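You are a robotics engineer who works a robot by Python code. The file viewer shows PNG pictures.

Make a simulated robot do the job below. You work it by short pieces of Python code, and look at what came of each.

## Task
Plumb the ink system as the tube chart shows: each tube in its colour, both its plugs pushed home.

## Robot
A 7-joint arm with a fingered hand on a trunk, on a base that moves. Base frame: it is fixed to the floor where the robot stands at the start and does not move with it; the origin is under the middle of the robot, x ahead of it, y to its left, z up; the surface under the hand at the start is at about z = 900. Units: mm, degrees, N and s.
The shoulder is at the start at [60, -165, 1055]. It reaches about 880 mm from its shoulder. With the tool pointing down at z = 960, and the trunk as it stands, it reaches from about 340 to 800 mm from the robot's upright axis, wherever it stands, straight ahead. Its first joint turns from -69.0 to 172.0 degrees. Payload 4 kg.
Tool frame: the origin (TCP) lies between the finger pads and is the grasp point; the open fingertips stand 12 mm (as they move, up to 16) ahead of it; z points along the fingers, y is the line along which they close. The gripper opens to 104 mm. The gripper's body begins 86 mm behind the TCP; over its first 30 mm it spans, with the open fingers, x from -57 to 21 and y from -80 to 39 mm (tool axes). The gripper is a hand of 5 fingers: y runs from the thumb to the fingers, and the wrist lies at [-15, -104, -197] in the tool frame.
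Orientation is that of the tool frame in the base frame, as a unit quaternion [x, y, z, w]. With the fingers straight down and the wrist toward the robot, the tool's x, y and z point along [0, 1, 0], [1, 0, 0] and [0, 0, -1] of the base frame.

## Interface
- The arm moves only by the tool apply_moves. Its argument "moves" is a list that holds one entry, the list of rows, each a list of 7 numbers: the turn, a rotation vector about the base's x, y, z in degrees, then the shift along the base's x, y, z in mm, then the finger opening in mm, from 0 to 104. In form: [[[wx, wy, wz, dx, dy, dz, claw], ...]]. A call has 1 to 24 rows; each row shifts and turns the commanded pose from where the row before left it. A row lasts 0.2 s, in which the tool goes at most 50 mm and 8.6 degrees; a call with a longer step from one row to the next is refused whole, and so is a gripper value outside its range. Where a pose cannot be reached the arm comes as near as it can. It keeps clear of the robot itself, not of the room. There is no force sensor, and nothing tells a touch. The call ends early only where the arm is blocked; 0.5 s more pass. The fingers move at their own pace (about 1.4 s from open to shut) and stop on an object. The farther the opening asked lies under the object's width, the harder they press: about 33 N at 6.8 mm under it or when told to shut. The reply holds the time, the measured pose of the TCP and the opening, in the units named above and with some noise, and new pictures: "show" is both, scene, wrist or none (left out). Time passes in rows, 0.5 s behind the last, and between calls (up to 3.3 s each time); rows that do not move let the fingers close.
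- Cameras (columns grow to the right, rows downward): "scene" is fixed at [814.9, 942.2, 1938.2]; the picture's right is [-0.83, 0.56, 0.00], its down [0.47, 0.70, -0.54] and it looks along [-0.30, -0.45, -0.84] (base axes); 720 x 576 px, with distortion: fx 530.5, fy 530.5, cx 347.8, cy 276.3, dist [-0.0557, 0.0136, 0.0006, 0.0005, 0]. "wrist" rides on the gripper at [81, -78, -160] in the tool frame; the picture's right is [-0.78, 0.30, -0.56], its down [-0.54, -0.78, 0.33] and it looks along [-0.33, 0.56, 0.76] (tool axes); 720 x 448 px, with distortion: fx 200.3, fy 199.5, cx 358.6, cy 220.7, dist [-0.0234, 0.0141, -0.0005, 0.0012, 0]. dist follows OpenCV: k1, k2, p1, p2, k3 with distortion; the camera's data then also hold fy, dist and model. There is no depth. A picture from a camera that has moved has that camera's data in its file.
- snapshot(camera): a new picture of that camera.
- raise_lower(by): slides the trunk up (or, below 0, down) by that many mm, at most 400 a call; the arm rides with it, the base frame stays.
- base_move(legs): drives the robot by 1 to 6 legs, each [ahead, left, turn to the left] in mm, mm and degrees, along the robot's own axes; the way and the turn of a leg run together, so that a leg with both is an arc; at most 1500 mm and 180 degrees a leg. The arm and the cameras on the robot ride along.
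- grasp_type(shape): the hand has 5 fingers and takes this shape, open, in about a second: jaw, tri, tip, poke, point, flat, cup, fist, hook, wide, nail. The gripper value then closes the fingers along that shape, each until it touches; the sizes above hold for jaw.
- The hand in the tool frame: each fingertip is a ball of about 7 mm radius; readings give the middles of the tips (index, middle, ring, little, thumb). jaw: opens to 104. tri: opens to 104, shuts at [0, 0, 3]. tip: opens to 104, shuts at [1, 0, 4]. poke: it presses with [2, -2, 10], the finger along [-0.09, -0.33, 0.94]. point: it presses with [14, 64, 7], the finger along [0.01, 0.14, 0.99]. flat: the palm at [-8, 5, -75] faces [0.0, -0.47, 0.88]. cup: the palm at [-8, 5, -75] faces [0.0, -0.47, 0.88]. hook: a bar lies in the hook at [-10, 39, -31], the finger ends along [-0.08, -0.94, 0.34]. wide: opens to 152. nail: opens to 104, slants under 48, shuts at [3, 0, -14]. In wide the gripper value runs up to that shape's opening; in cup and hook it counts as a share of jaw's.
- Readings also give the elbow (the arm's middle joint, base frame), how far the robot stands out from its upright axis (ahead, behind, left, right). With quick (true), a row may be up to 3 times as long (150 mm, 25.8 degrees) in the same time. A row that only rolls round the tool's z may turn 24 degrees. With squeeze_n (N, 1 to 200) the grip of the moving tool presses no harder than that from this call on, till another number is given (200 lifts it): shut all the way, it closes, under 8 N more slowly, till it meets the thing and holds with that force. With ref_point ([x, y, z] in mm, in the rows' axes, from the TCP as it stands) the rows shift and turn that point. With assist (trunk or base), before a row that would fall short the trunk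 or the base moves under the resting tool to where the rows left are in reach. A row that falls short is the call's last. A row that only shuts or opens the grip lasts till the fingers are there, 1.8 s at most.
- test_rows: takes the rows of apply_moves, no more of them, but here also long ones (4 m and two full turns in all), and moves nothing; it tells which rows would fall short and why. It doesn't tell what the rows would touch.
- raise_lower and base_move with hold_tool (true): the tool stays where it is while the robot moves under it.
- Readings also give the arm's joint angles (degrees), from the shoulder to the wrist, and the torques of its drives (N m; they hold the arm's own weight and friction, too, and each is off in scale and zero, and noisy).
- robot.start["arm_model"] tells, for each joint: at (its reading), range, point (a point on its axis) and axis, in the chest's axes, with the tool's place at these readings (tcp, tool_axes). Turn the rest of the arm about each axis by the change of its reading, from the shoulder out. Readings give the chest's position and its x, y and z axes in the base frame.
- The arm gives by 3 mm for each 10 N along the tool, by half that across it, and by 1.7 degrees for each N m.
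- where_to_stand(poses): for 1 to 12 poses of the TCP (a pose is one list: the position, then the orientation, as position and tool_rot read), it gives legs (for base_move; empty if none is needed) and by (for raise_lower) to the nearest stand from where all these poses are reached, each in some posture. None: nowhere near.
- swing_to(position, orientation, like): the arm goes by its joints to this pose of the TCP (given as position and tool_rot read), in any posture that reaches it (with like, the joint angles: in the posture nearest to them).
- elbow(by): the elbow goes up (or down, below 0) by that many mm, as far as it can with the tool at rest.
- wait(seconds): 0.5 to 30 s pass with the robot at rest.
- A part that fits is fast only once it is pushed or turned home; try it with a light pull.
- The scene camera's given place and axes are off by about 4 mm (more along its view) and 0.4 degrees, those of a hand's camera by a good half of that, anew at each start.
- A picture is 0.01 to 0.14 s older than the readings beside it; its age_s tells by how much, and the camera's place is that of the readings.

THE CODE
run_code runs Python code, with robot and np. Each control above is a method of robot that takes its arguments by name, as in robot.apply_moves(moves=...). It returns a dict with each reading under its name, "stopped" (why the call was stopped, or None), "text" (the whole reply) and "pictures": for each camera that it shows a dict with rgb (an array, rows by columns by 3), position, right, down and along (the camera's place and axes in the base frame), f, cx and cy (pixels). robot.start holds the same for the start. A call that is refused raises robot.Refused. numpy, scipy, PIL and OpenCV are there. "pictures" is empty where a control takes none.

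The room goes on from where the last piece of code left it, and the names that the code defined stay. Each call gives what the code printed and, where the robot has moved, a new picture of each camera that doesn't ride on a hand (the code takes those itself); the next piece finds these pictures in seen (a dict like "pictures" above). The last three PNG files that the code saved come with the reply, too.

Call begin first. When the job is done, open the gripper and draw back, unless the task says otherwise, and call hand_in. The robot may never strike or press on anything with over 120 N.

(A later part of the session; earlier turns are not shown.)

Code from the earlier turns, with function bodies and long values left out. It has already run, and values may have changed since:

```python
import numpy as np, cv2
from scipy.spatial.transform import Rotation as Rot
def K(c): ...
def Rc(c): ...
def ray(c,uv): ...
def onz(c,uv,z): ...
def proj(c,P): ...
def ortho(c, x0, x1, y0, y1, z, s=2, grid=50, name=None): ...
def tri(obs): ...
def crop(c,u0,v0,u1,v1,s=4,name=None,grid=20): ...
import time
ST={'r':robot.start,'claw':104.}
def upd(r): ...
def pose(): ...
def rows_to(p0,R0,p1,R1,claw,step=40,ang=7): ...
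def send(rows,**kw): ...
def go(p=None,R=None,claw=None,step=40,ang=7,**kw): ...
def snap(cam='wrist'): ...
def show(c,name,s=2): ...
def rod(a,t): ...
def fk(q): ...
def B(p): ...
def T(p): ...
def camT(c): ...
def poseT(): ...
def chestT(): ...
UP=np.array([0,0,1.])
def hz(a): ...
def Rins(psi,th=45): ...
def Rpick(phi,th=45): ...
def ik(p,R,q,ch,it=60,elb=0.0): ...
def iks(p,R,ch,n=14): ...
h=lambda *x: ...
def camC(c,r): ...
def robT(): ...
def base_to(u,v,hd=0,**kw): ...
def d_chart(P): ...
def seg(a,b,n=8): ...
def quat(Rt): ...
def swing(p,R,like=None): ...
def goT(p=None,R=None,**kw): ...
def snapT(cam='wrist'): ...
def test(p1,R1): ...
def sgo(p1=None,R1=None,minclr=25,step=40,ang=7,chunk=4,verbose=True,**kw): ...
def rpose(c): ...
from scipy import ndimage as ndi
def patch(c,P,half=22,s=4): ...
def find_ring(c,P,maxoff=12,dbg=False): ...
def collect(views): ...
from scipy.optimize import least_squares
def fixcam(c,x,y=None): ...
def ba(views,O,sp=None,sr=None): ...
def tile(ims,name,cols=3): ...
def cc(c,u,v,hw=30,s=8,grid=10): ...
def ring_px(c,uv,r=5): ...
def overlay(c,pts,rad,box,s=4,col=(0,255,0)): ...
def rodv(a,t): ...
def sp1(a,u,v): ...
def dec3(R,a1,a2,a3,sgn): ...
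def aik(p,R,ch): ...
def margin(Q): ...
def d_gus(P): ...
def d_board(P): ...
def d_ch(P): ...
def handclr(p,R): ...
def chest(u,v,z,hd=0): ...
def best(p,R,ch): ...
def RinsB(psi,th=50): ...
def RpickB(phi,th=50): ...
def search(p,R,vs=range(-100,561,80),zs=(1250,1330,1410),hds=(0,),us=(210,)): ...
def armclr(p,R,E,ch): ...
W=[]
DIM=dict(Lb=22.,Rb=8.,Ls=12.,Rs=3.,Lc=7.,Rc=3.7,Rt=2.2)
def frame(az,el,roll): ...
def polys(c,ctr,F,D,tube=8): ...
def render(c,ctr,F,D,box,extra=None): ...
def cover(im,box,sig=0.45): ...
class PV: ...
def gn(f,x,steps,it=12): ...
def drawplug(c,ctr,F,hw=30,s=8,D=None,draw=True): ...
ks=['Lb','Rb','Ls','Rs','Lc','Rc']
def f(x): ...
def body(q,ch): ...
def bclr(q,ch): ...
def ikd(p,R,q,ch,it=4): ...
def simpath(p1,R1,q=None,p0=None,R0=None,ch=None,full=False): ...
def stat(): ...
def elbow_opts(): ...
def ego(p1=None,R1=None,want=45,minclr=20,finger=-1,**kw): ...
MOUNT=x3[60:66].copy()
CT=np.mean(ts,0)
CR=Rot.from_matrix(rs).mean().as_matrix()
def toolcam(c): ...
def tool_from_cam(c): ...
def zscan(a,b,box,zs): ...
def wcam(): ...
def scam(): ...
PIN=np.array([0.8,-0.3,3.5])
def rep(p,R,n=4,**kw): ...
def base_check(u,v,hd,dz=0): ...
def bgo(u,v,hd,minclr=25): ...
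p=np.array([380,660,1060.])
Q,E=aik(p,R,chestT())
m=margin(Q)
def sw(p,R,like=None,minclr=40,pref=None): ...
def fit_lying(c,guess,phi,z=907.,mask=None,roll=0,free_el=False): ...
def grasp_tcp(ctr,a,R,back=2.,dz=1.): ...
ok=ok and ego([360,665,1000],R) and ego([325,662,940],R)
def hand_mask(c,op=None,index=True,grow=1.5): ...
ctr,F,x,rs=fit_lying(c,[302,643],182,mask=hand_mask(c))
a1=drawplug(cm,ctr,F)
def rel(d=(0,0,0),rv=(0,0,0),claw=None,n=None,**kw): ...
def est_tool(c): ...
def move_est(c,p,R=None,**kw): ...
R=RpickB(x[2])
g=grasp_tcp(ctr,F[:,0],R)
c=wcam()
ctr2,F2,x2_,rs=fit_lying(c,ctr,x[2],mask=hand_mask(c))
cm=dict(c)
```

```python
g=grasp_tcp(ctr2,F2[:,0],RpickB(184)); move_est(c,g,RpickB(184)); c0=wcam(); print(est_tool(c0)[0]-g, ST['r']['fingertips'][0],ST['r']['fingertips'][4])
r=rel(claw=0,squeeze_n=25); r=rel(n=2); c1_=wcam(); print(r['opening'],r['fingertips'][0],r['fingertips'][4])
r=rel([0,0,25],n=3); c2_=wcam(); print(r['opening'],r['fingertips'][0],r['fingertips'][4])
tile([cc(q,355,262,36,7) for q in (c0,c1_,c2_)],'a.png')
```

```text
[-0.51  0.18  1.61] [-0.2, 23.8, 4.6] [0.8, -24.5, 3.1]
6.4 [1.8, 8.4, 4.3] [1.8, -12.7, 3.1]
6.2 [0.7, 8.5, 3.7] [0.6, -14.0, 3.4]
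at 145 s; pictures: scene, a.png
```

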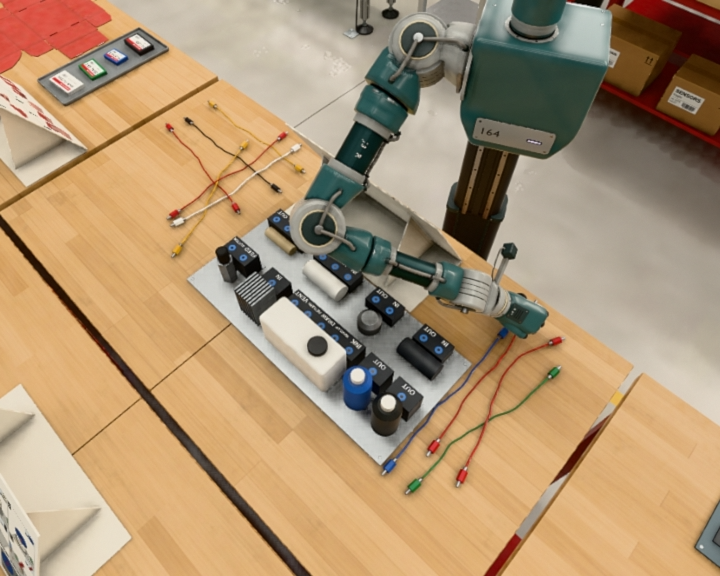

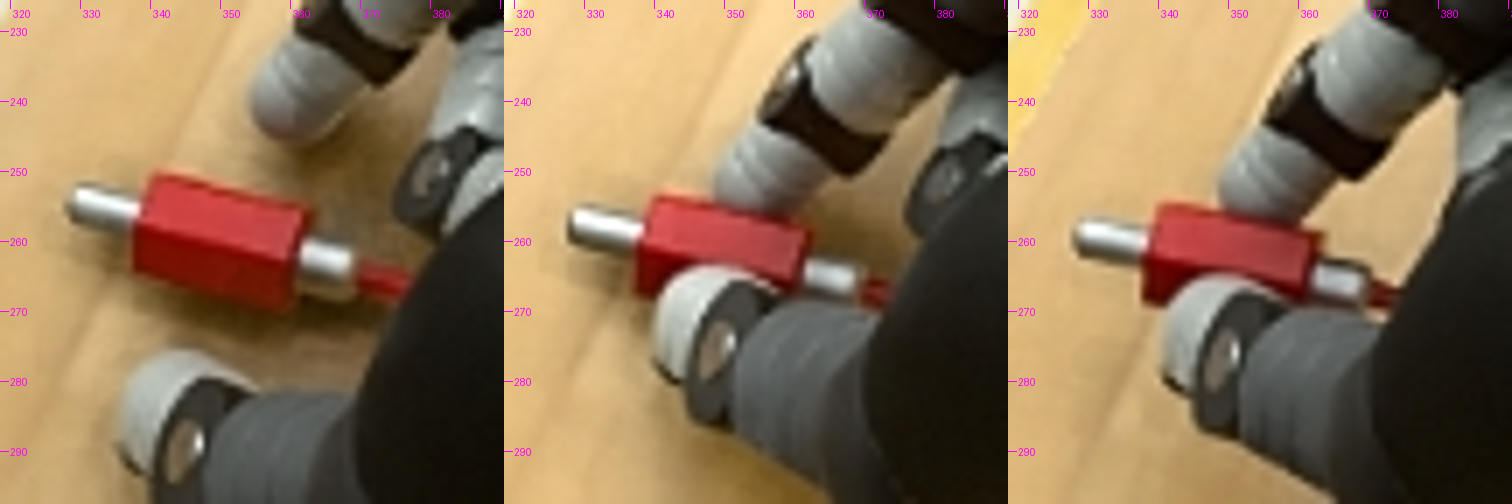

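```python
def tip_mask(c,grow=1.0):
    ft=np.array(c['r']['fingertips']); tc=toolcam(c); m=np.zeros(c['rgb'].shape[:2],np.uint8); mi=m.copy()
    def ball(m,p,r):
        p=np.array(p,float); uv=proj(tc,p); rr=r/((p-CT)@CR[:,2])*tc['f']+grow
        cv2.circle(m,tuple(int(v) for v in np.round(uv*16)),int(rr*16),1,-1,cv2.LINE_8,4)
    y=-ft[4,1]; ball(m,[1,-y,3.2],7.4); ball(m,[.5,-y-8,-12],7.5); ball(m,[0,-y*.8-16,-25],9); ball(m,[-2,-y*.6-20,-45],11); ball(m,[-6,-30,-60],16)
    return m>0
def show_in_tool(c,ctr,F):
    p,R=tool_from_cam(c); print('in tool: ctr',R.T@(ctr-p),'axis',R.T@F[:,0])
for c in (c0,c1_):
    ctr3,F3,x3_,rs=fit_lying(c,ctr2,184,mask=tip_mask(c)); print(x3_,rs); show_in_tool(c,ctr3,F3); p,R=tool_from_cam(c); print('pin z',p+R@PIN,rpose(c)[0]+R@PIN)
a1=drawplug(c1_,ctr3,F3)
s=scam(); p,R=poseT()
tile([a1,cc(s,*proj(s,p),30,8)],'a.png')
print(c0['r']['joint torques'],W[4]['r']['joint torques'])
```

```text
[301.56 642.17 184.45   7.47   0.  ] 9.940325714756916
in tool: ctr [ 1.7  -1.07  7.48] axis [ 0.77 -0.01  0.64]
pin z [304.75 643.16 909.47] [303.53 644.65 910.04]
[301.91 642.16 181.31 -13.36   0.  ] 15.276752300502235
in tool: ctr [ 1.42 -1.53  6.59] axis [0.76 0.05 0.64]
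pin z [304.28 643.54 908.98] [304.82 643.04 909.93]
[12.35, -1.28, 4.35, 3.47, -0.09, 0.41, -0.09] [14.23, -0.97, 6.29, 4.26, 0.43, 0.3, 0.1]
at 145 s; pictures: a.png
```

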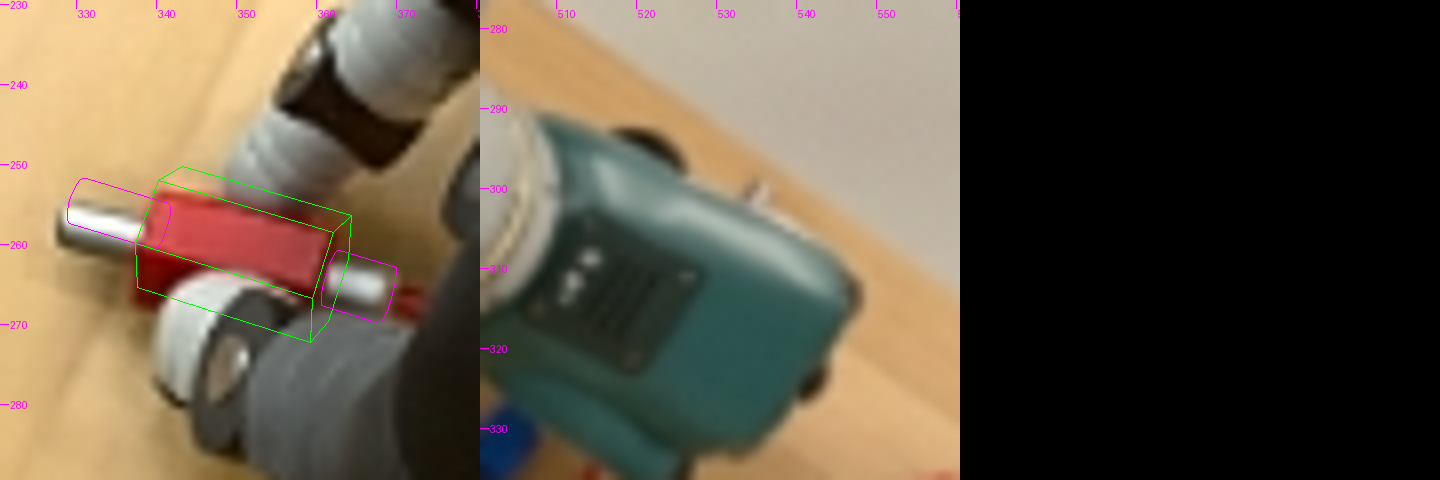

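```python
H0=[c1_,c2_]
ok=ego([420,680,1020],RpickB(184),step=25); H0.append(wcam()); s1=scam()
ok=ok and ego([560,690,1060],RinsB(10,50),step=25); H0.append(wcam()); s2=scam()
print(ST['r']['fingertips'])
tile([cc(q,355,262,30,8) for q in H0],'a.png',4)
tile([crop(q,380,250,620,520,4) for q in (s1,s2)],'b.png',2)
show(H0[-1],'w.png')
```

```text
elbow + 17
t 148.6 tcp [ 420.14  678.78 1020.3 ] q [  68.   24. -107.  101.  110.  -28.   -3.] elb [ 647.  300. 1282.] open 6.0 clr [120. 111.] chest [ 212.  406. 1408.]
t 153.6 tcp [ 558.08  691.79 1062.5 ] q [  78.   13. -122.  120.   -1.  -77.   45.] elb [ 653.  370. 1331.] open 0.0 clr [ 63. 137.] chest [ 211.  408. 1408.]
[[1.9, 3.0, 3.9], [-8.0, -3.0, -57.7], [-25.5, -5.0, -64.6], [-36.2, -5.6, -70.0], [-2.1, -4.2, 2.3]]
at 154 s; pictures: scene, a.png, b.png, w.png
```

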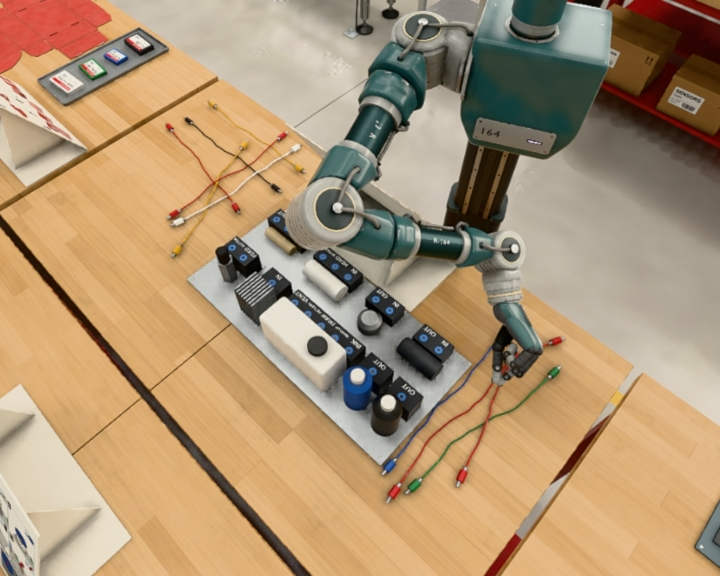

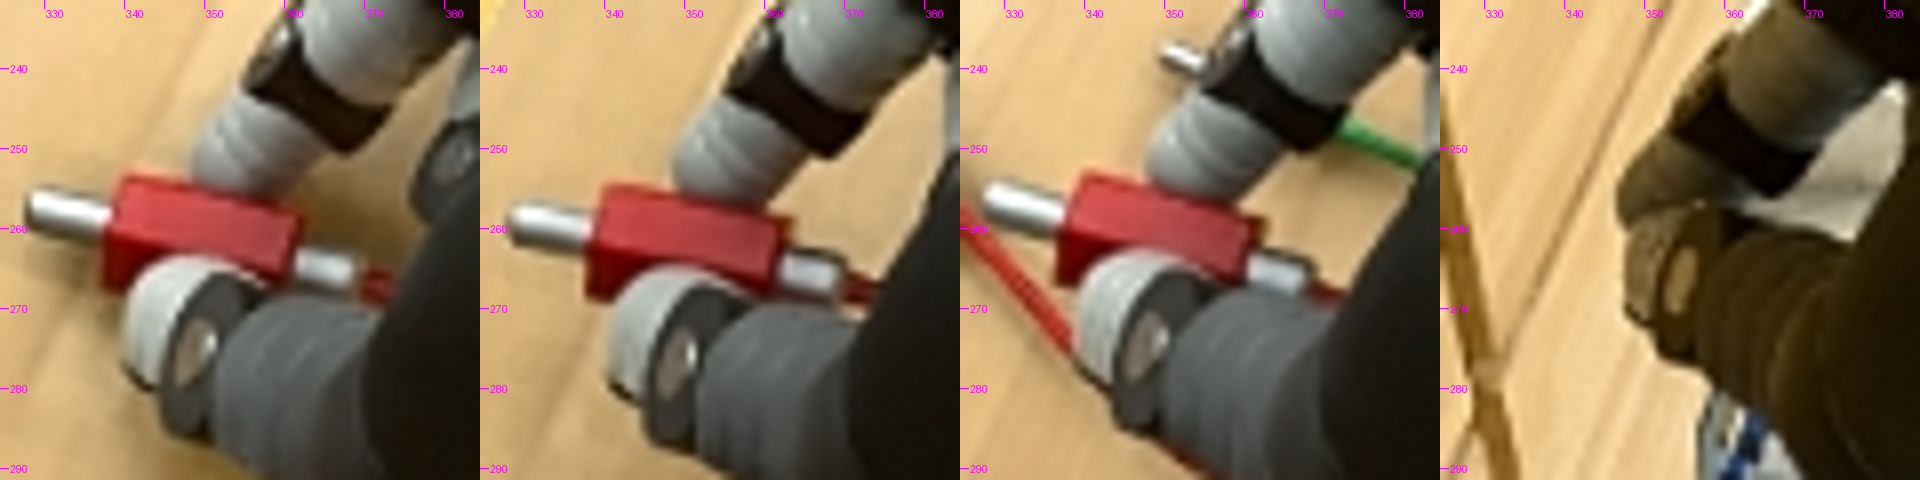

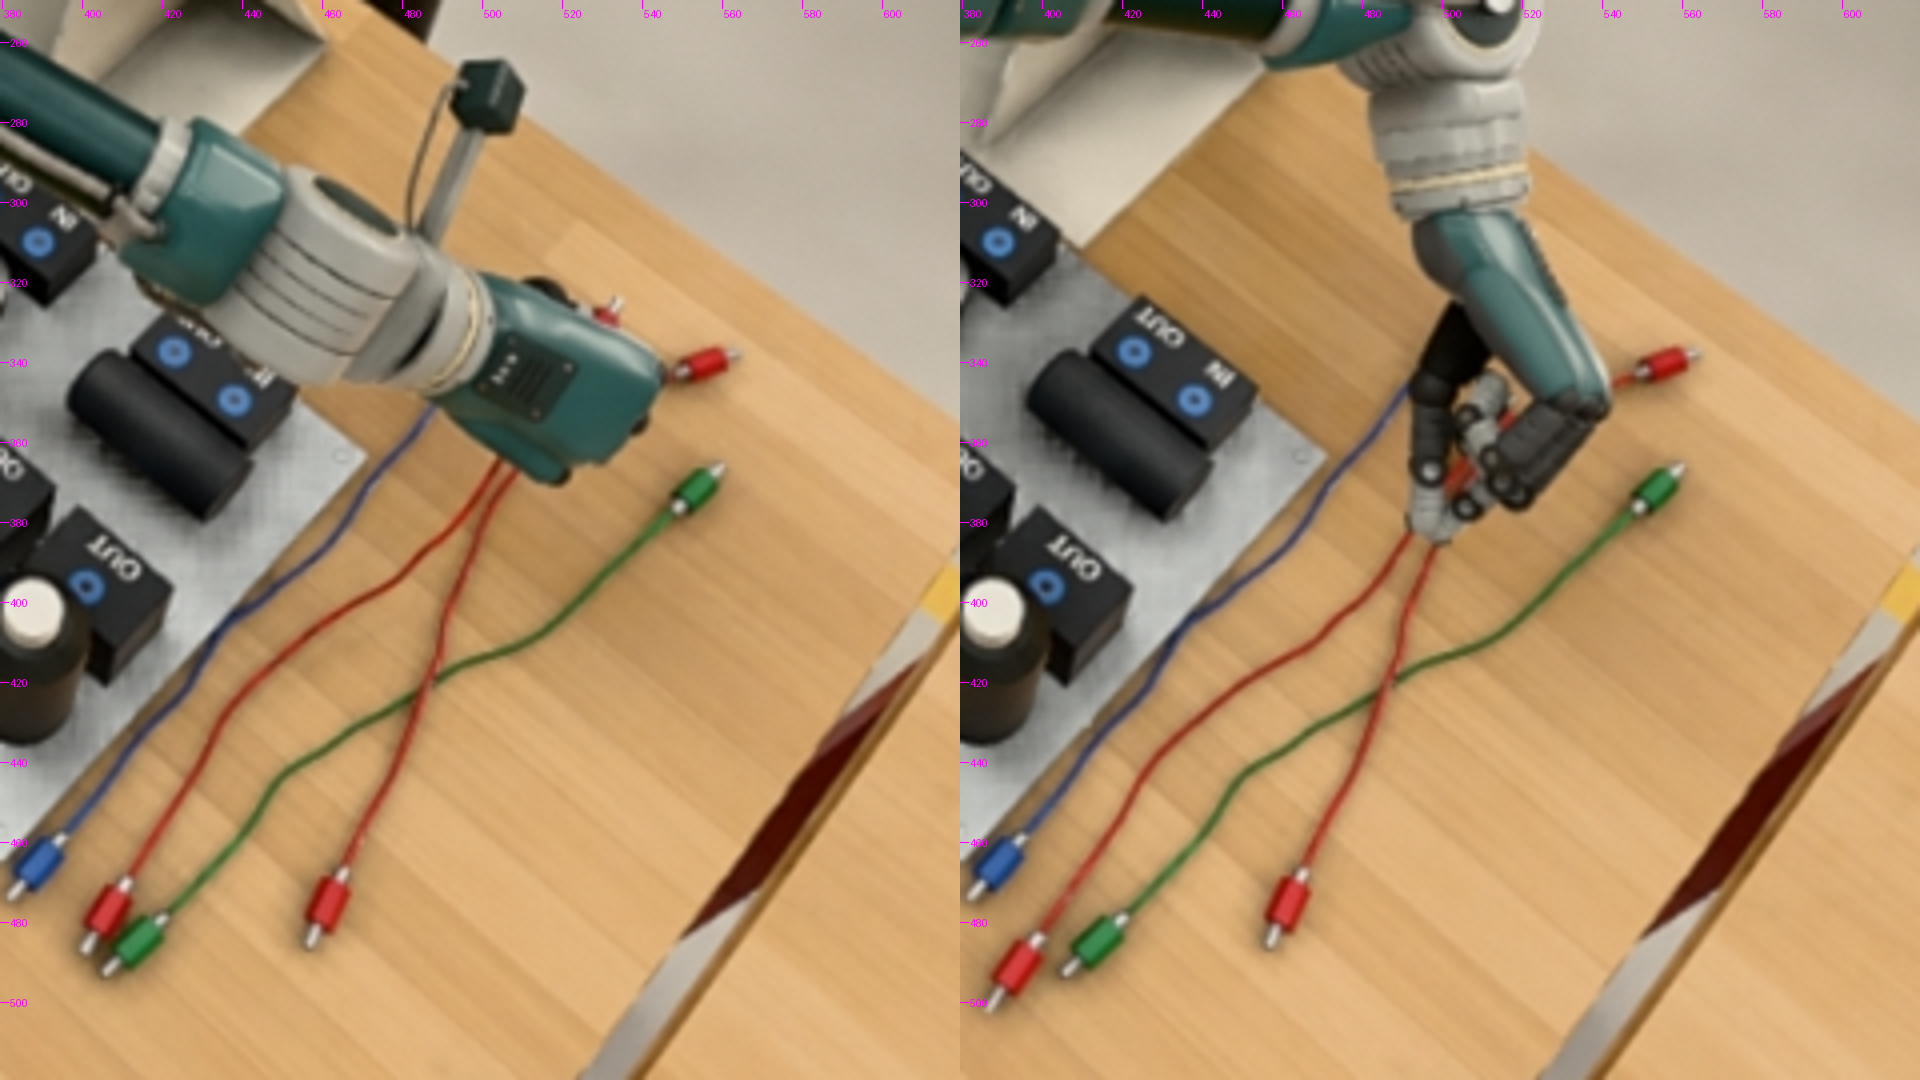

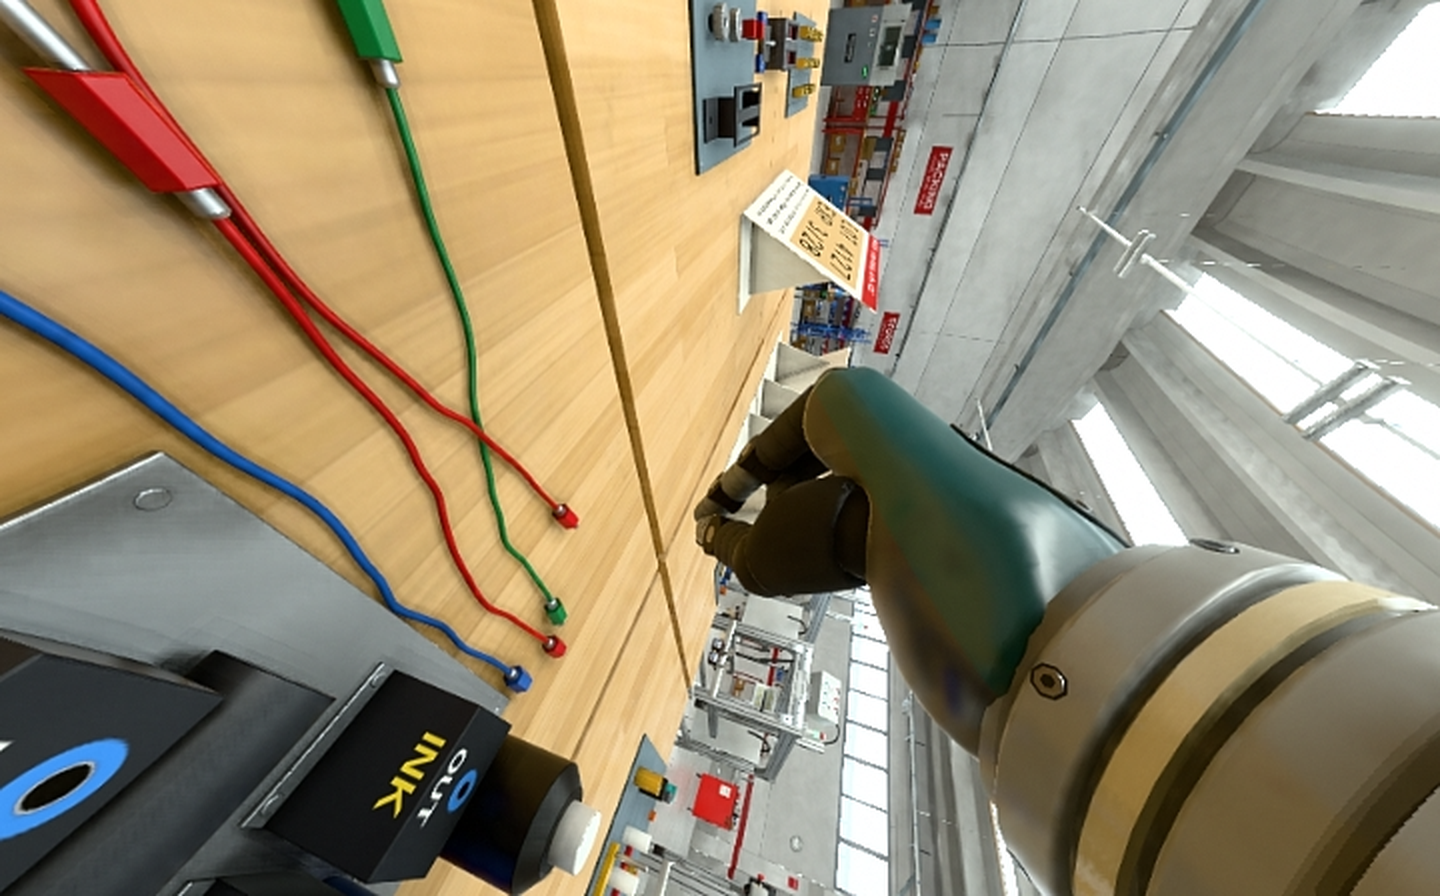

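```python
rel(claw=40)
ok=ego([520,700,1080],RpickB(184)) 
c=wcam(); s=scam()
tile([ortho(c,280,850,590,850,905,s=2),ortho(s,280,850,590,850,905,s=2)],'o.png',2)
```

```text
t 159.7 tcp [ 521.2   696.76 1079.4 ] q [  75.   26. -101.   90.  127.  -42.  -17.] elb [ 662.  297. 1320.] open 42.0 clr [156. 155.] chest [ 212.  406. 1409.]
at 160 s; pictures: scene, o.png
```

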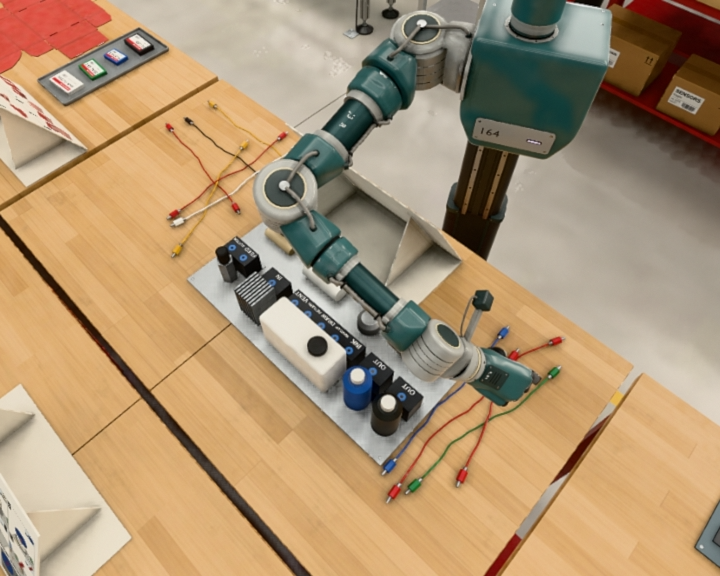

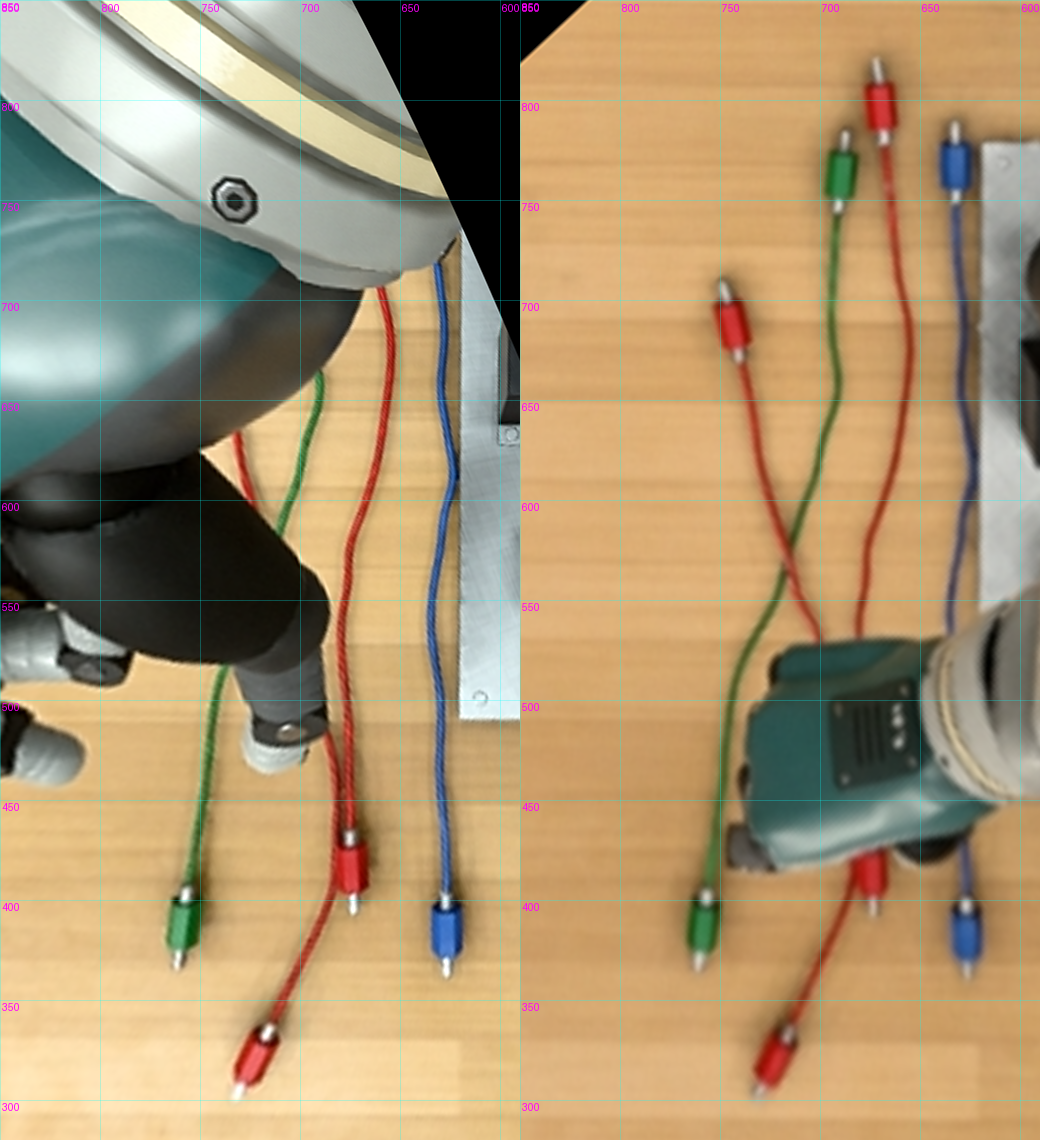

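```python
def fit_lying(c,guess,phi,z=907.,mask=None,roll=0,span=3,dphi=(0,)):
    pv=PV(c,np.r_[guess[:2],z],frame(phi,0,roll),mask=mask,band=span+2); best_=None
    for dp in dphi:
      for du in np.arange(-span,span+.1,1.5):
        for dv in np.arange(-span,span+.1,1.5):
            r=pv.res(np.array([guess[0]+du,guess[1]+dv,z]),frame(phi+dp,0,roll)); s=r@r
            if best_ is None or s<best_[0]: best_=(s,du,dv,dp)
    x=np.array([guess[0]+best_[1],guess[1]+best_[2],phi+best_[3],roll])
    for rep_ in range(2):
        pv=PV(c,np.r_[x[:2],z],frame(x[2],0,x[3]),mask=mask,band=3)
        x,r=gn(lambda y:pv.res(np.r_[y[:2],z],frame(y[2],0,y[3])),x,[.4,.4,1.5,4])
    return np.r_[x[:2],z],frame(x[2],0,x[3]),x,r.std()
def tips(): 
    f=ST['r']['fingertips']; return ST['r']['opening'],f[0],f[4]
R=RpickB(180); rel(claw=34)
ok=ego([430,645,990],R) and ego([425,645,935],R)
c=wcam(); ctr,F,x,rs=fit_lying(c,[385,627],180,mask=hand_mask(c)); print(x,rs); ims=[drawplug(c,ctr,F)]
R=RpickB(x[2]); g=grasp_tcp(ctr,F[:,0],R,dz=1)
move_est(c,g+[0,0,22],R); move_est(wcam(),g+[0,0,6],R); c=wcam()
ctr,F,x,rs=fit_lying(c,ctr,x[2],mask=hand_mask(c),span=1.5); print(x,rs); ims.append(drawplug(c,ctr,F))
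R=RpickB(x[2]); g=grasp_tcp(ctr,F[:,0],R,dz=1)
move_est(c,g,R,claw=24)
for k in range(3):
    c=wcam(); p,Rr=est_tool(c); print('pin',p+Rr@PIN,tips(),ST['r']['joint torques'])
    if k<2: rel([0,0,-1])
ims.append(cc(c,355,262))
tile(ims,'a.png')
```

```text
t 161.9 tcp [429.77 644.54 989.2 ] q [  70.   29. -115.  104.  114.  -19.   -8.] elb [ 651.  275. 1281.] open 32.6 clr [95. 79.] chest [ 211.  407. 1401.]
t 162.7 tcp [423.59 643.43 933.2 ] q [  60.   27. -112.   96.  113.  -20.  -15.] elb [ 636.  275. 1240.] open 32.6 clr [50. 24.] chest [ 211.  407. 1401.]
[385.01 625.86 182.14   2.89] 9.998808877892728
Traceback (most recent call last):
  File "code41", line 21, in <module>
    ctr,F,x,rs=fit_lying(c,ctr,x[2],mask=hand_mask(c),span=1.5); print(x,rs); ims.append(drawplug(c,ctr,F))
               ~~~~~~~~~^^^^^^^^^^^^^^^^^^^^^^^^^^^^^^^^^^^^^^^
  File "code41", line 3, in fit_lying
    pv=PV(c,np.r_[guess[:2],z],frame(phi,0,roll),mask=mask,band=span+2); best_=None
  File "code26", line 48, in __init__
    s.w=ndi.binary_dilation(m,iterations=band)
        ~~~~~~~~~~~~~~~~~~~^^^^^^^^^^^^^^^^^^^
TypeError: iterations parameter should be an integer
at 165 s; pictures: scene
```

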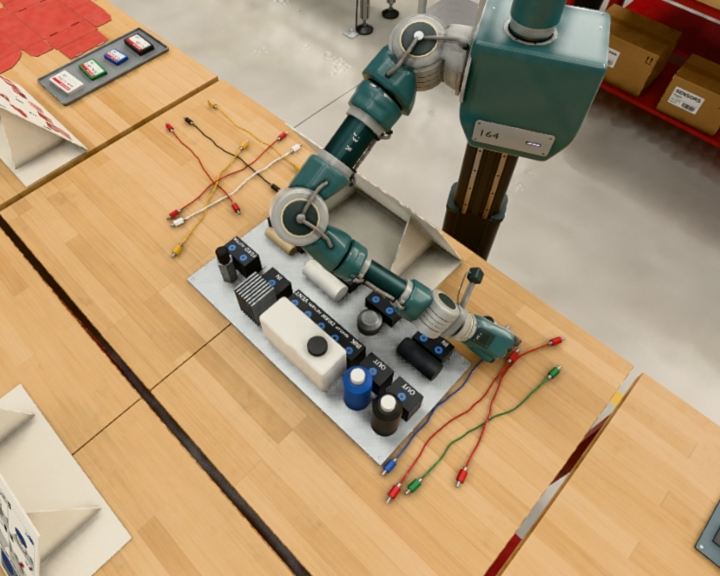

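```python
DIM.update(Lb=22,Rb=8,Ls=11,Rs=3,Lc=7,Rc=3.5,Rt=2.1)
def softpoly(q,G,sig):
    hq=cv2.convexHull(q.astype(np.float32),returnPoints=False)[:,0]; q=q[hq]
    if len(q)<3: return np.zeros(len(G))
    e=np.roll(q,-1,0)-q; ln=np.linalg.norm(e,axis=1); k=ln>1e-3; q=q[k]; n=np.c_[e[k,1],-e[k,0]]/ln[k,None]
    if ((q.mean(0)-q)*n).sum()<0: n=-n
    d=(G@n.T-(q*n).sum(1)).min(1); return 1/(1+np.exp(-np.clip(d/sig,-30,30)))
_t=np.arange(16)*np.pi/8; _h=np.arange(6)*np.pi/3
def design(c,ctr,F,G,D,sig=0.33):
    o=F.T@(c['position']-ctr); L=D['Lb']/2
    def ring(x,r,t): return np.c_[np.full(len(t),x),r*np.cos(t),r*np.sin(t)]
    xs=[(L,L+D['Ls'],D['Rs']),(-L-D['Lc'],-L,D['Rc']),(-L-D['Lc']-9,-L-D['Lc'],D['Rt'])]
    ang=np.arctan2(o[2],o[1]); side=np.array([0,-np.sin(ang),np.cos(ang)])
    P=[ring(-L,D['Rb'],_h),ring(L,D['Rb'],_h)]
    for x0,x1,r in xs: P+=[ring(x0,r,_t),ring(x1,r,_t),np.array([[x0,0,0],[x1,0,0],np.array([(x0+x1)/2,0,0])+r*side])]
    uv=proj(c,np.vstack(P)@F.T+ctr); A,Bq=uv[:6],uv[6:12]
    fa=[]
    for i in range(6):
        j=(i+1)%6; m=(P[0][i]+P[0][j])/2*[0,1,1]
        fa.append(softpoly(np.array([A[i],A[j],Bq[j],Bq[i]]),G,sig) if (o-m)@m>0 else np.zeros(len(G)))
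    fa.append(softpoly(A,G,sig) if o[0]<-L else softpoly(Bq,G,sig) if o[0]>L else np.zeros(len(G)))
    fa=np.array(fa).T; parts={'b':(softpoly(uv[:12],G,sig),fa/(fa.sum(1,keepdims=True)+1e-12))}
    for k,nm in enumerate('sct'):
        q=uv[12+35*k:12+35*k+35]; al=softpoly(q[:32],G,sig); ax=q[33]-q[32]; n=np.array([-ax[1],ax[0]])/(np.linalg.norm(ax)+1e-9)
        t=(G-q[32])@n/((q[34]-q[32])@n); ctrs=[-.75,-.25,.25,.75] if nm!='t' else [-.5,.5]
        w=np.exp(-(np.clip(t,-1,1)[:,None]-ctrs)**2/(2*.3**2)); parts[nm]=(al,w/w.sum(1,keepdims=True))
    order='tcbs' if o[0]<-L else 'sbct' if o[0]>L else 'bcts'
    rem=np.ones(len(G)); cols={}
    for nm in order: al,w=parts[nm]; cols[nm]=w*(al*rem)[:,None]; rem=rem*(1-al)
    return np.hstack([cols[k] for k in 'bsct']),rem
class PV:
    def __init__(s,c,ctr,F,D=None,mask=None,band=3,bgm=None):
        D=D or DIM; s.c=c; q=np.vstack([q for l,q in polys(c,ctr,F,D)]); H,Wd=c['rgb'].shape[:2]; band=int(round(band))
        lo=np.floor(q.min(0)).astype(int)-band-2;hi=np.ceil(q.max(0)).astype(int)+band+3
        s.box=(max(lo[0],0),max(lo[1],0),min(hi[0],Wd),min(hi[1],H)); u0,v0,u1,v1=s.box
        im=render(c,ctr,F,D,s.box)
        m=cv2.resize(((im>0)&(im<14)).astype(np.float32),(u1-u0,v1-v0),interpolation=cv2.INTER_AREA)>.2
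        w=ndi.binary_dilation(m,iterations=band)
        if mask is not None: w&=~mask[v0:v1,u0:u1]
        yy,xx=np.nonzero(w); s.G=np.c_[xx+u0,yy+v0].astype(float); s.I=c['rgb'][yy+v0,xx+u0].astype(float)
        g=(s.G-s.G.mean(0))/12; s.bg=np.c_[np.ones(len(g)),g,g**2,g[:,0]*g[:,1]]
        if bgm is not None: b=bgm[yy+v0,xx+u0][:,None]; s.bg=np.c_[s.bg*(1-b),s.bg[:,:3]*b]
    def res(s,ctr,F,D=None):
        C,rem=design(s.c,ctr,F,s.G,D or DIM); A=np.c_[C,s.bg*rem[:,None]]
        mu=s.I.mean(0); co=np.linalg.solve(A.T@A+0.03*np.eye(A.shape[1]),A.T@(s.I-mu))
        r=(A@co+mu-s.I); return (r/np.sqrt(1+np.linalg.norm(r,axis=1,keepdims=True)/25)).ravel()
def gn(f,x,steps,it=30):
    x=np.array(x,float); steps=np.array(steps,float)
    s=least_squares(lambda y:f(x+(y-100)*steps),np.full(len(x),100.),diff_step=1e-3,x_scale=1,max_nfev=it,ftol=1e-5,xtol=1e-6,method='lm' if False else 'dogbox',bounds=(85,115))
    return x+(s.x-100)*steps,s.fun
t0=time.time()
WC=[fixcam(q,MOUNT) for q in W]; cnow=wcam()
use=[WC[1],WC[3],WC[4],cnow]; ims=[]
for q in use:
    ctr,F,x,rs=fit_lying(q,[385,626.5],180,mask=hand_mask(q),span=1.5); print(x,rs); ims.append(drawplug(q,ctr,F))
print(time.time()-t0)
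pv=[PV(q,*fit_lying(q,[385,626.5],180,mask=hand_mask(q),span=0)[:2],mask=hand_mask(q)) for q in use]
def f(x):
    D=dict(DIM);D.update(zip(ks,x[:6])); F=frame(*x[6:9])
    return np.concatenate([p.res(np.r_[x[9+2*i:11+2*i],907],F,D) for i,p in enumerate(pv)])
x,r=gn(f,[DIM[k] for k in ks]+[180,0,0]+[385,626.3]*4,[.3,.2,.3,.2,.3,.2,1,1,3]+[.25]*8); print(x,r.std())
tile(ims,'a.png',4)
```

```text
[385.38 625.68 180.03   2.28] 8.011273653673577
[386.49 625.76 181.09   1.57] 9.084131952296074
[386.36 625.5  180.65   1.17] 7.749594144632348
[386.64 626.7  180.16   1.49] 8.377640339338068
2.892944574356079
[ 21.75   7.55  11.12   2.96   6.94   2.91 180.13  -0.97   0.29 385.42 625.78 386.56 625.78 386.37 625.48 386.7  626.83] 7.999120580255591
at 165 s; pictures: a.png
```

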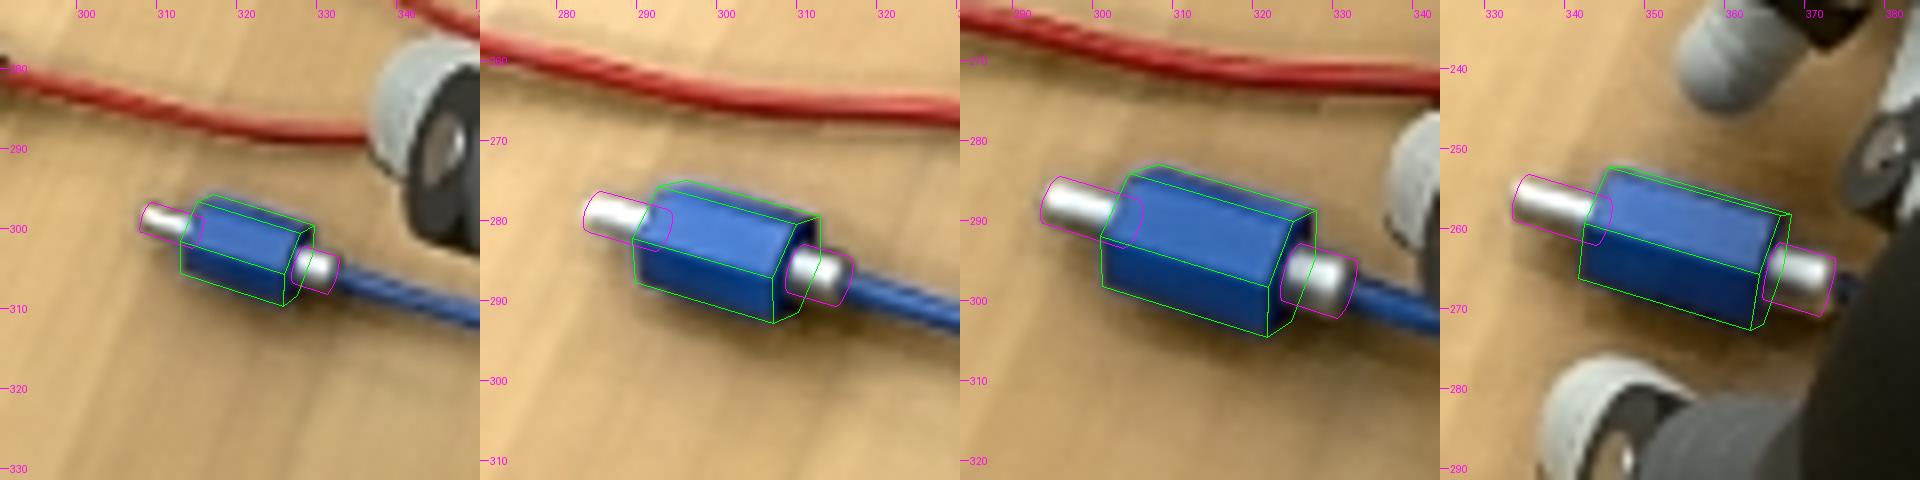

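```python
DIM.update(Lb=21.8,Rb=7.55,Ls=11.1,Rs=3,Lc=7,Rc=3.2); ZP=906.5
c=wcam(); ctr,F,x,rs=fit_lying(c,[386.5,626.5],180,z=ZP,mask=hand_mask(c),span=0); print(x,rs)
R=RpickB(x[2]); g=grasp_tcp(ctr,F[:,0],R,dz=4)
move_est(c,g,R,claw=24)
for k in range(6):
    c=wcam(); p,Rr=est_tool(c); print('pin',p+Rr@PIN,tips(),ST['r']['joint torques'])
    if k<5: rel([0,0,-1])
cc(c,355,262).save('a.png')
```

```text
[386.54 626.92 180.15   1.1 ] 8.309496159561407
pin [388.28 627.59 910.74] (24.8, [1.0, 12.6, 1.1], [0.5, -12.1, 1.1]) [14.62, -0.25, 5.68, 3.89, 0.11, 0.42, 0.14]
pin [387.72 627.2  909.91] (22.9, [-0.4, 19.2, 4.7], [0.4, -19.9, 2.5]) [14.14, 0.49, 5.64, 3.53, 0.11, 0.43, 0.03]
pin [387.82 627.19 909.42] (23.0, [2.1, 18.6, 4.0], [1.2, -20.8, 3.9]) [12.81, 0.46, 5.11, 3.33, -0.01, 0.24, -0.1]
pin [388.6  626.16 909.84] (25.3, [-0.1, 18.3, 3.5], [1.2, -20.8, 3.9]) [13.2, -0.33, 4.41, 2.65, -0.22, 0.47, -0.07]
pin [388.46 627.36 908.67] (25.3, [0.3, 19.1, 4.0], [0.9, -21.2, 2.9]) [12.46, 1.64, 3.81, 1.87, -0.32, -0.02, -0.24]
pin [388.57 628.53 910.41] (23.0, [0.2, 19.6, 4.9], [0.7, -22.1, 2.8]) [11.87, 1.79, 3.19, 1.36, -0.52, 0.03, -0.25]
at 169 s; pictures: scene, a.png
```

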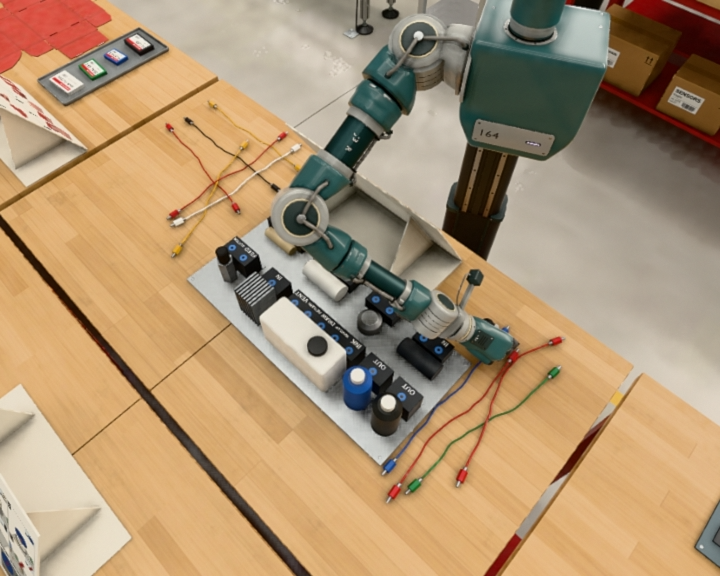

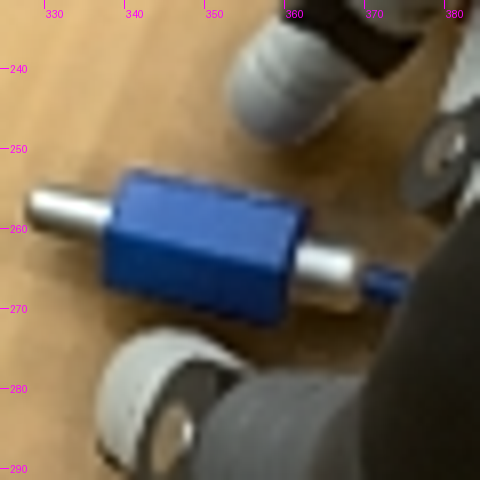

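```python
rel([0,0,3]); r=rel(claw=0,squeeze_n=6); rel(n=2); print(tips()); G=[wcam()]
rel([0,0,10],n=2); print(tips()); G.append(wcam())
for k in range(3):
    upd(robot.wait(seconds=6)); print(tips()); G.append(wcam())
rel(n=2,squeeze_n=12); upd(robot.wait(seconds=2)); print(tips()); G.append(wcam())
for k in range(2):
    upd(robot.wait(seconds=6)); print(tips()); G.append(wcam())
tile([cc(q,353,262,30,8) for q in G],'a.png',4)
```

```text
(6.0, [0.7, 9.6, 5.2], [0.8, -14.9, 3.2])
(7.3, [0.7, 9.6, 5.2], [0.8, -14.9, 3.2])
(7.4, [0.7, 9.6, 5.2], [0.8, -14.9, 3.2])
(7.4, [0.7, 9.6, 5.2], [0.8, -14.9, 3.2])
(7.4, [0.7, 9.6, 5.2], [0.8, -14.9, 3.2])
(7.0, [1.4, 9.4, 3.8], [1.9, -13.7, 3.7])
(0.2, [1.3, 2.1, 4.2], [-0.1, -9.3, 3.7])
(0.2, [1.3, 2.1, 4.2], [-0.2, -7.7, 4.2])
at 205 s; pictures: scene, a.png
```

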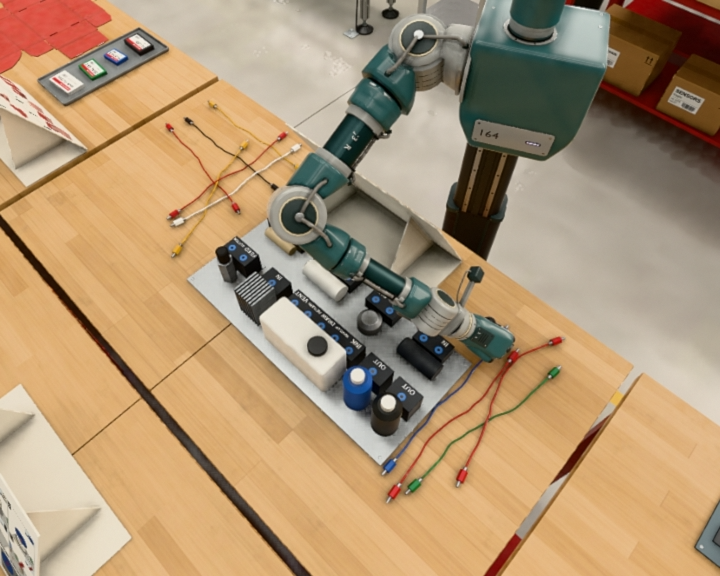

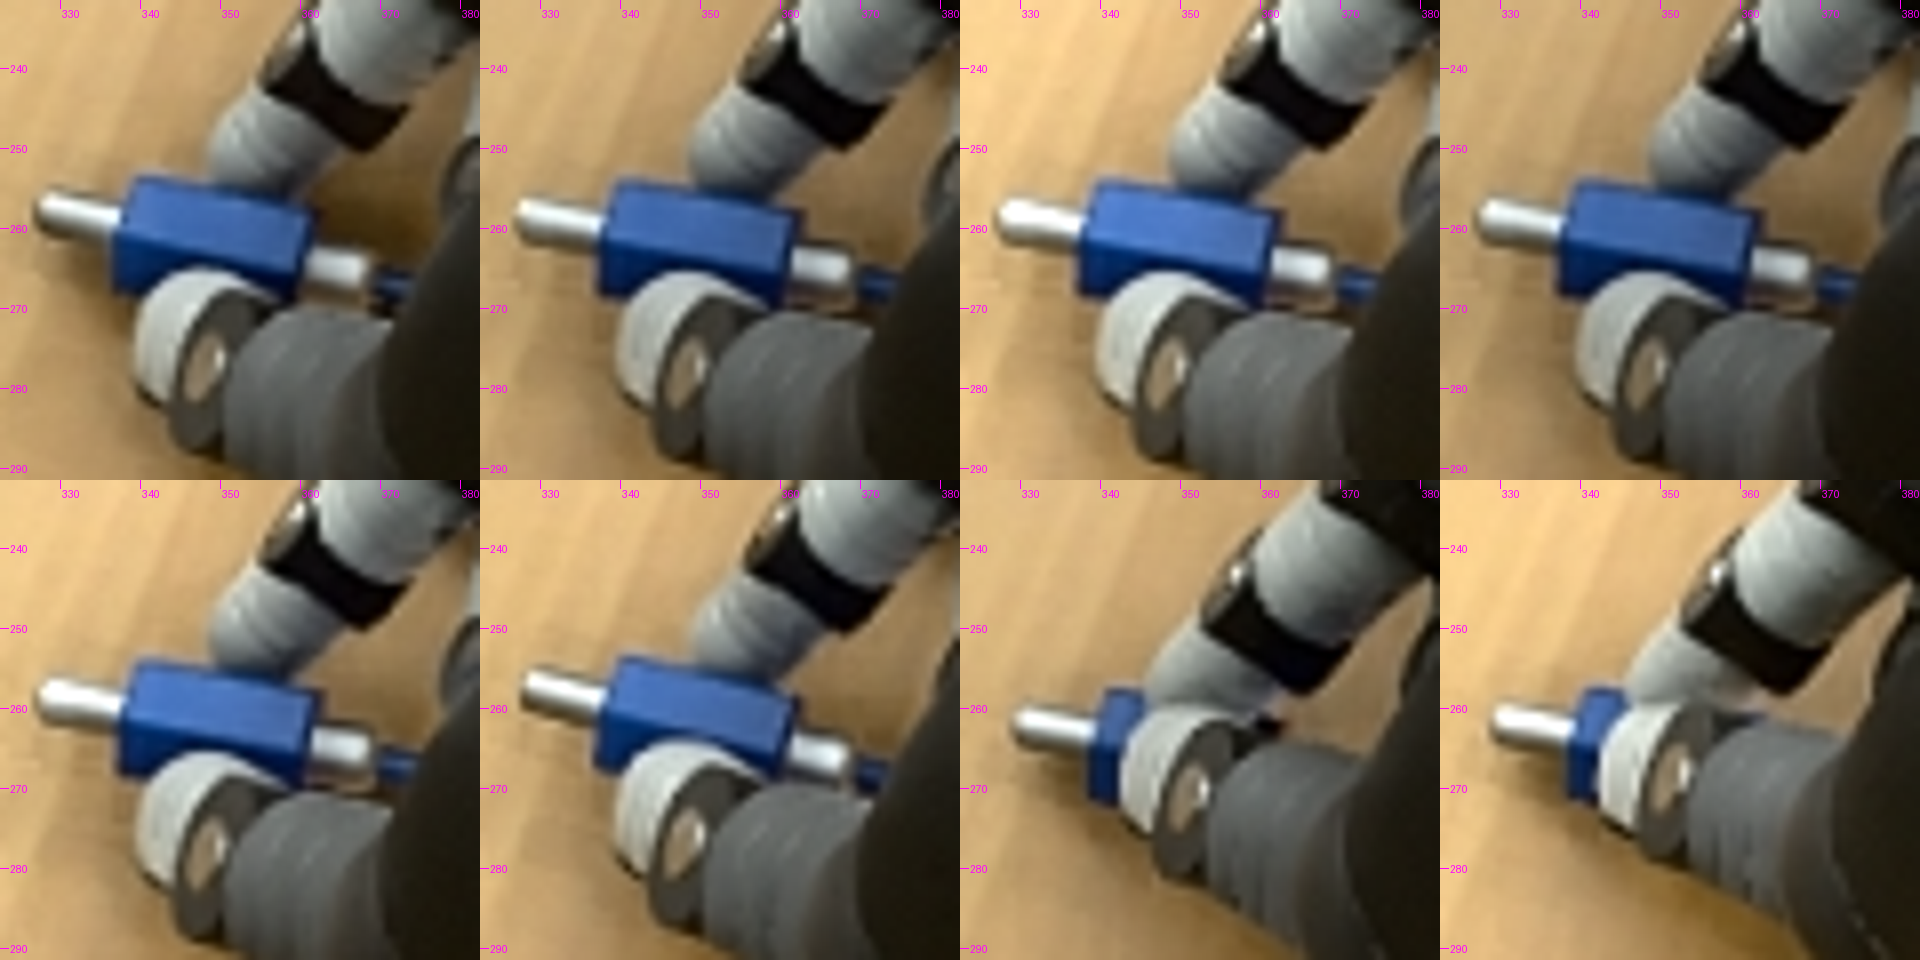

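```python
rel([0,0,30],claw=24)
def force():
    r=ST['r']; tp,tR,P,A=fk(r['joint angles']); cp,cR=chestT()
    J=np.cross(A,(tp-P)/1000)@cR.T   # 7x3
    return np.array(r['joint torques']),J
WT_=np.array([.35,.35,1,1,1,1,1.])
def dF(t0):
    t,J=force(); return -np.linalg.lstsq(J*WT_[:,None],(t-t0)*WT_,rcond=None)[0]
def dFz(t0):
    t,J=force(); j=J[:,2]*WT_; return -(j@((t-t0)*WT_))/(j@j)
def probe(p,R,pin,z0=915,lim=3.0,nmax=12):
    if not ego(np.r_[p,z0+12]-R@pin,R,finger=-20,verbose=False): return
    move_est(wcam(),np.r_[p,z0+3]-R@pin,R); rel([0,0,-3]); t0=force()[0]; L=[]
    for k in range(nmax):
        rel([0,0,-1]); pp,RR=est_tool(wcam()); f=dFz(t0); L.append(((pp+RR@pin)[2],f))
        if f>lim: break
    print(np.round(L,1).tolist(),tips()); rel([0,0,15])
for tilt in (40,20,0):
    print('tip tilt',tilt); probe([400,580],Rins(180,tilt),PIN,z0=913)
```

```text
tip tilt 40
[[914.5, -0.0], [912.7, 1.1], [911.7, -0.6], [912.0, -0.2], [910.9, -0.3], [909.8, 2.4], [908.9, 3.4]] (24.9, [0.4, 18.6, 4.0], [0.9, -19.8, 3.4])
tip tilt 20
[[910.6, -0.4], [910.1, 0.8], [909.9, 2.2], [909.8, 4.9]] (25.4, [0.4, 18.6, 4.0], [0.0, -20.1, 3.6])
tip tilt 0
NOT MOVING: clr -17 err 133.9 [  91.   -6. -146.  126.  163.   59.  -52.] would fall short: row 1, 2 (row 1: joint 3, 5 at its end (1 is at the shoulder); short by 2.0 mm and 3.0 degrees; another posture of the arm reaches the last pose; with assist the robot looks for a place from which the rows are in reach)
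at 217 s; pictures: scene
```

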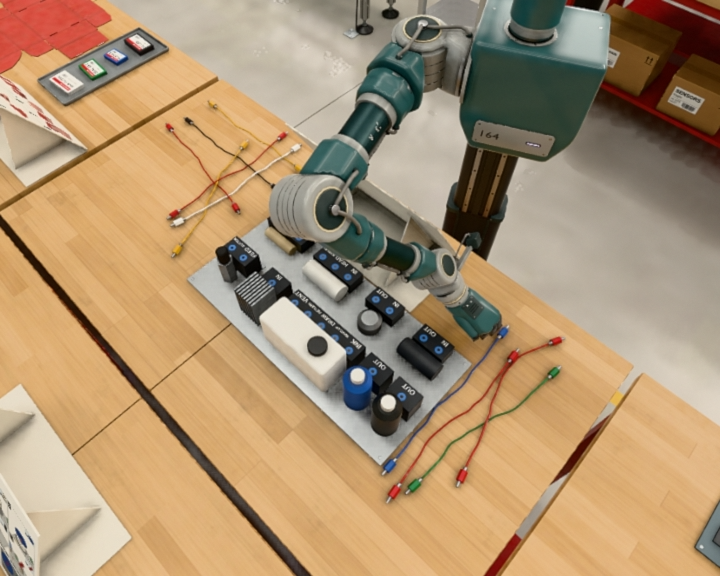

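```python
ok=ego([420,610,990],Rins(180,35))
upd(robot.grasp_type(shape='nail')); ST['claw']=104; rel(claw=26); rel(); print(ST['r']['fingertips'])
PINN=np.array([1.8,-0.3,-14.5])
c=wcam(); cc(c,365,260,50,8).save('a.png')
for tilt in (35,):
    print('nail tilt',tilt); probe([350,590],Rins(180,tilt),PINN,z0=916,nmax=14)
stat()
```

```text
t 218.2 tcp [418.02 610.36 989.2 ] q [  85.   24. -136.  113.  157.    0.  -46.] elb [ 673.  309. 1362.] open 25.4 clr [57. 69.] chest [ 212.  406. 1403.]
[[1.7, 19.9, -14.4], [-8.9, -4.7, -46.5], [-24.2, -7.6, -55.5], [-36.0, -7.3, -62.0], [2.0, -20.3, -14.8]]
nail tilt 35
[[916.7, 0.8], [916.4, 0.7], [915.2, 1.8], [914.5, 2.3], [911.6, -0.1], [911.4, -0.6], [910.1, 0.1], [908.8, 1.5], [908.4, 3.6]] (25.6, [1.7, 19.9, -14.4], [2.0, -20.3, -14.8])
t 229.4 tcp [341.09 587.52 911.5 ] q [  71.   18. -140.  109.  143.   12.  -39.] elb [ 647.  335. 1281.] open 25.6 clr [32.  0.] chest [ 211.  406. 1402.]
at 229 s; pictures: scene, a.png
```

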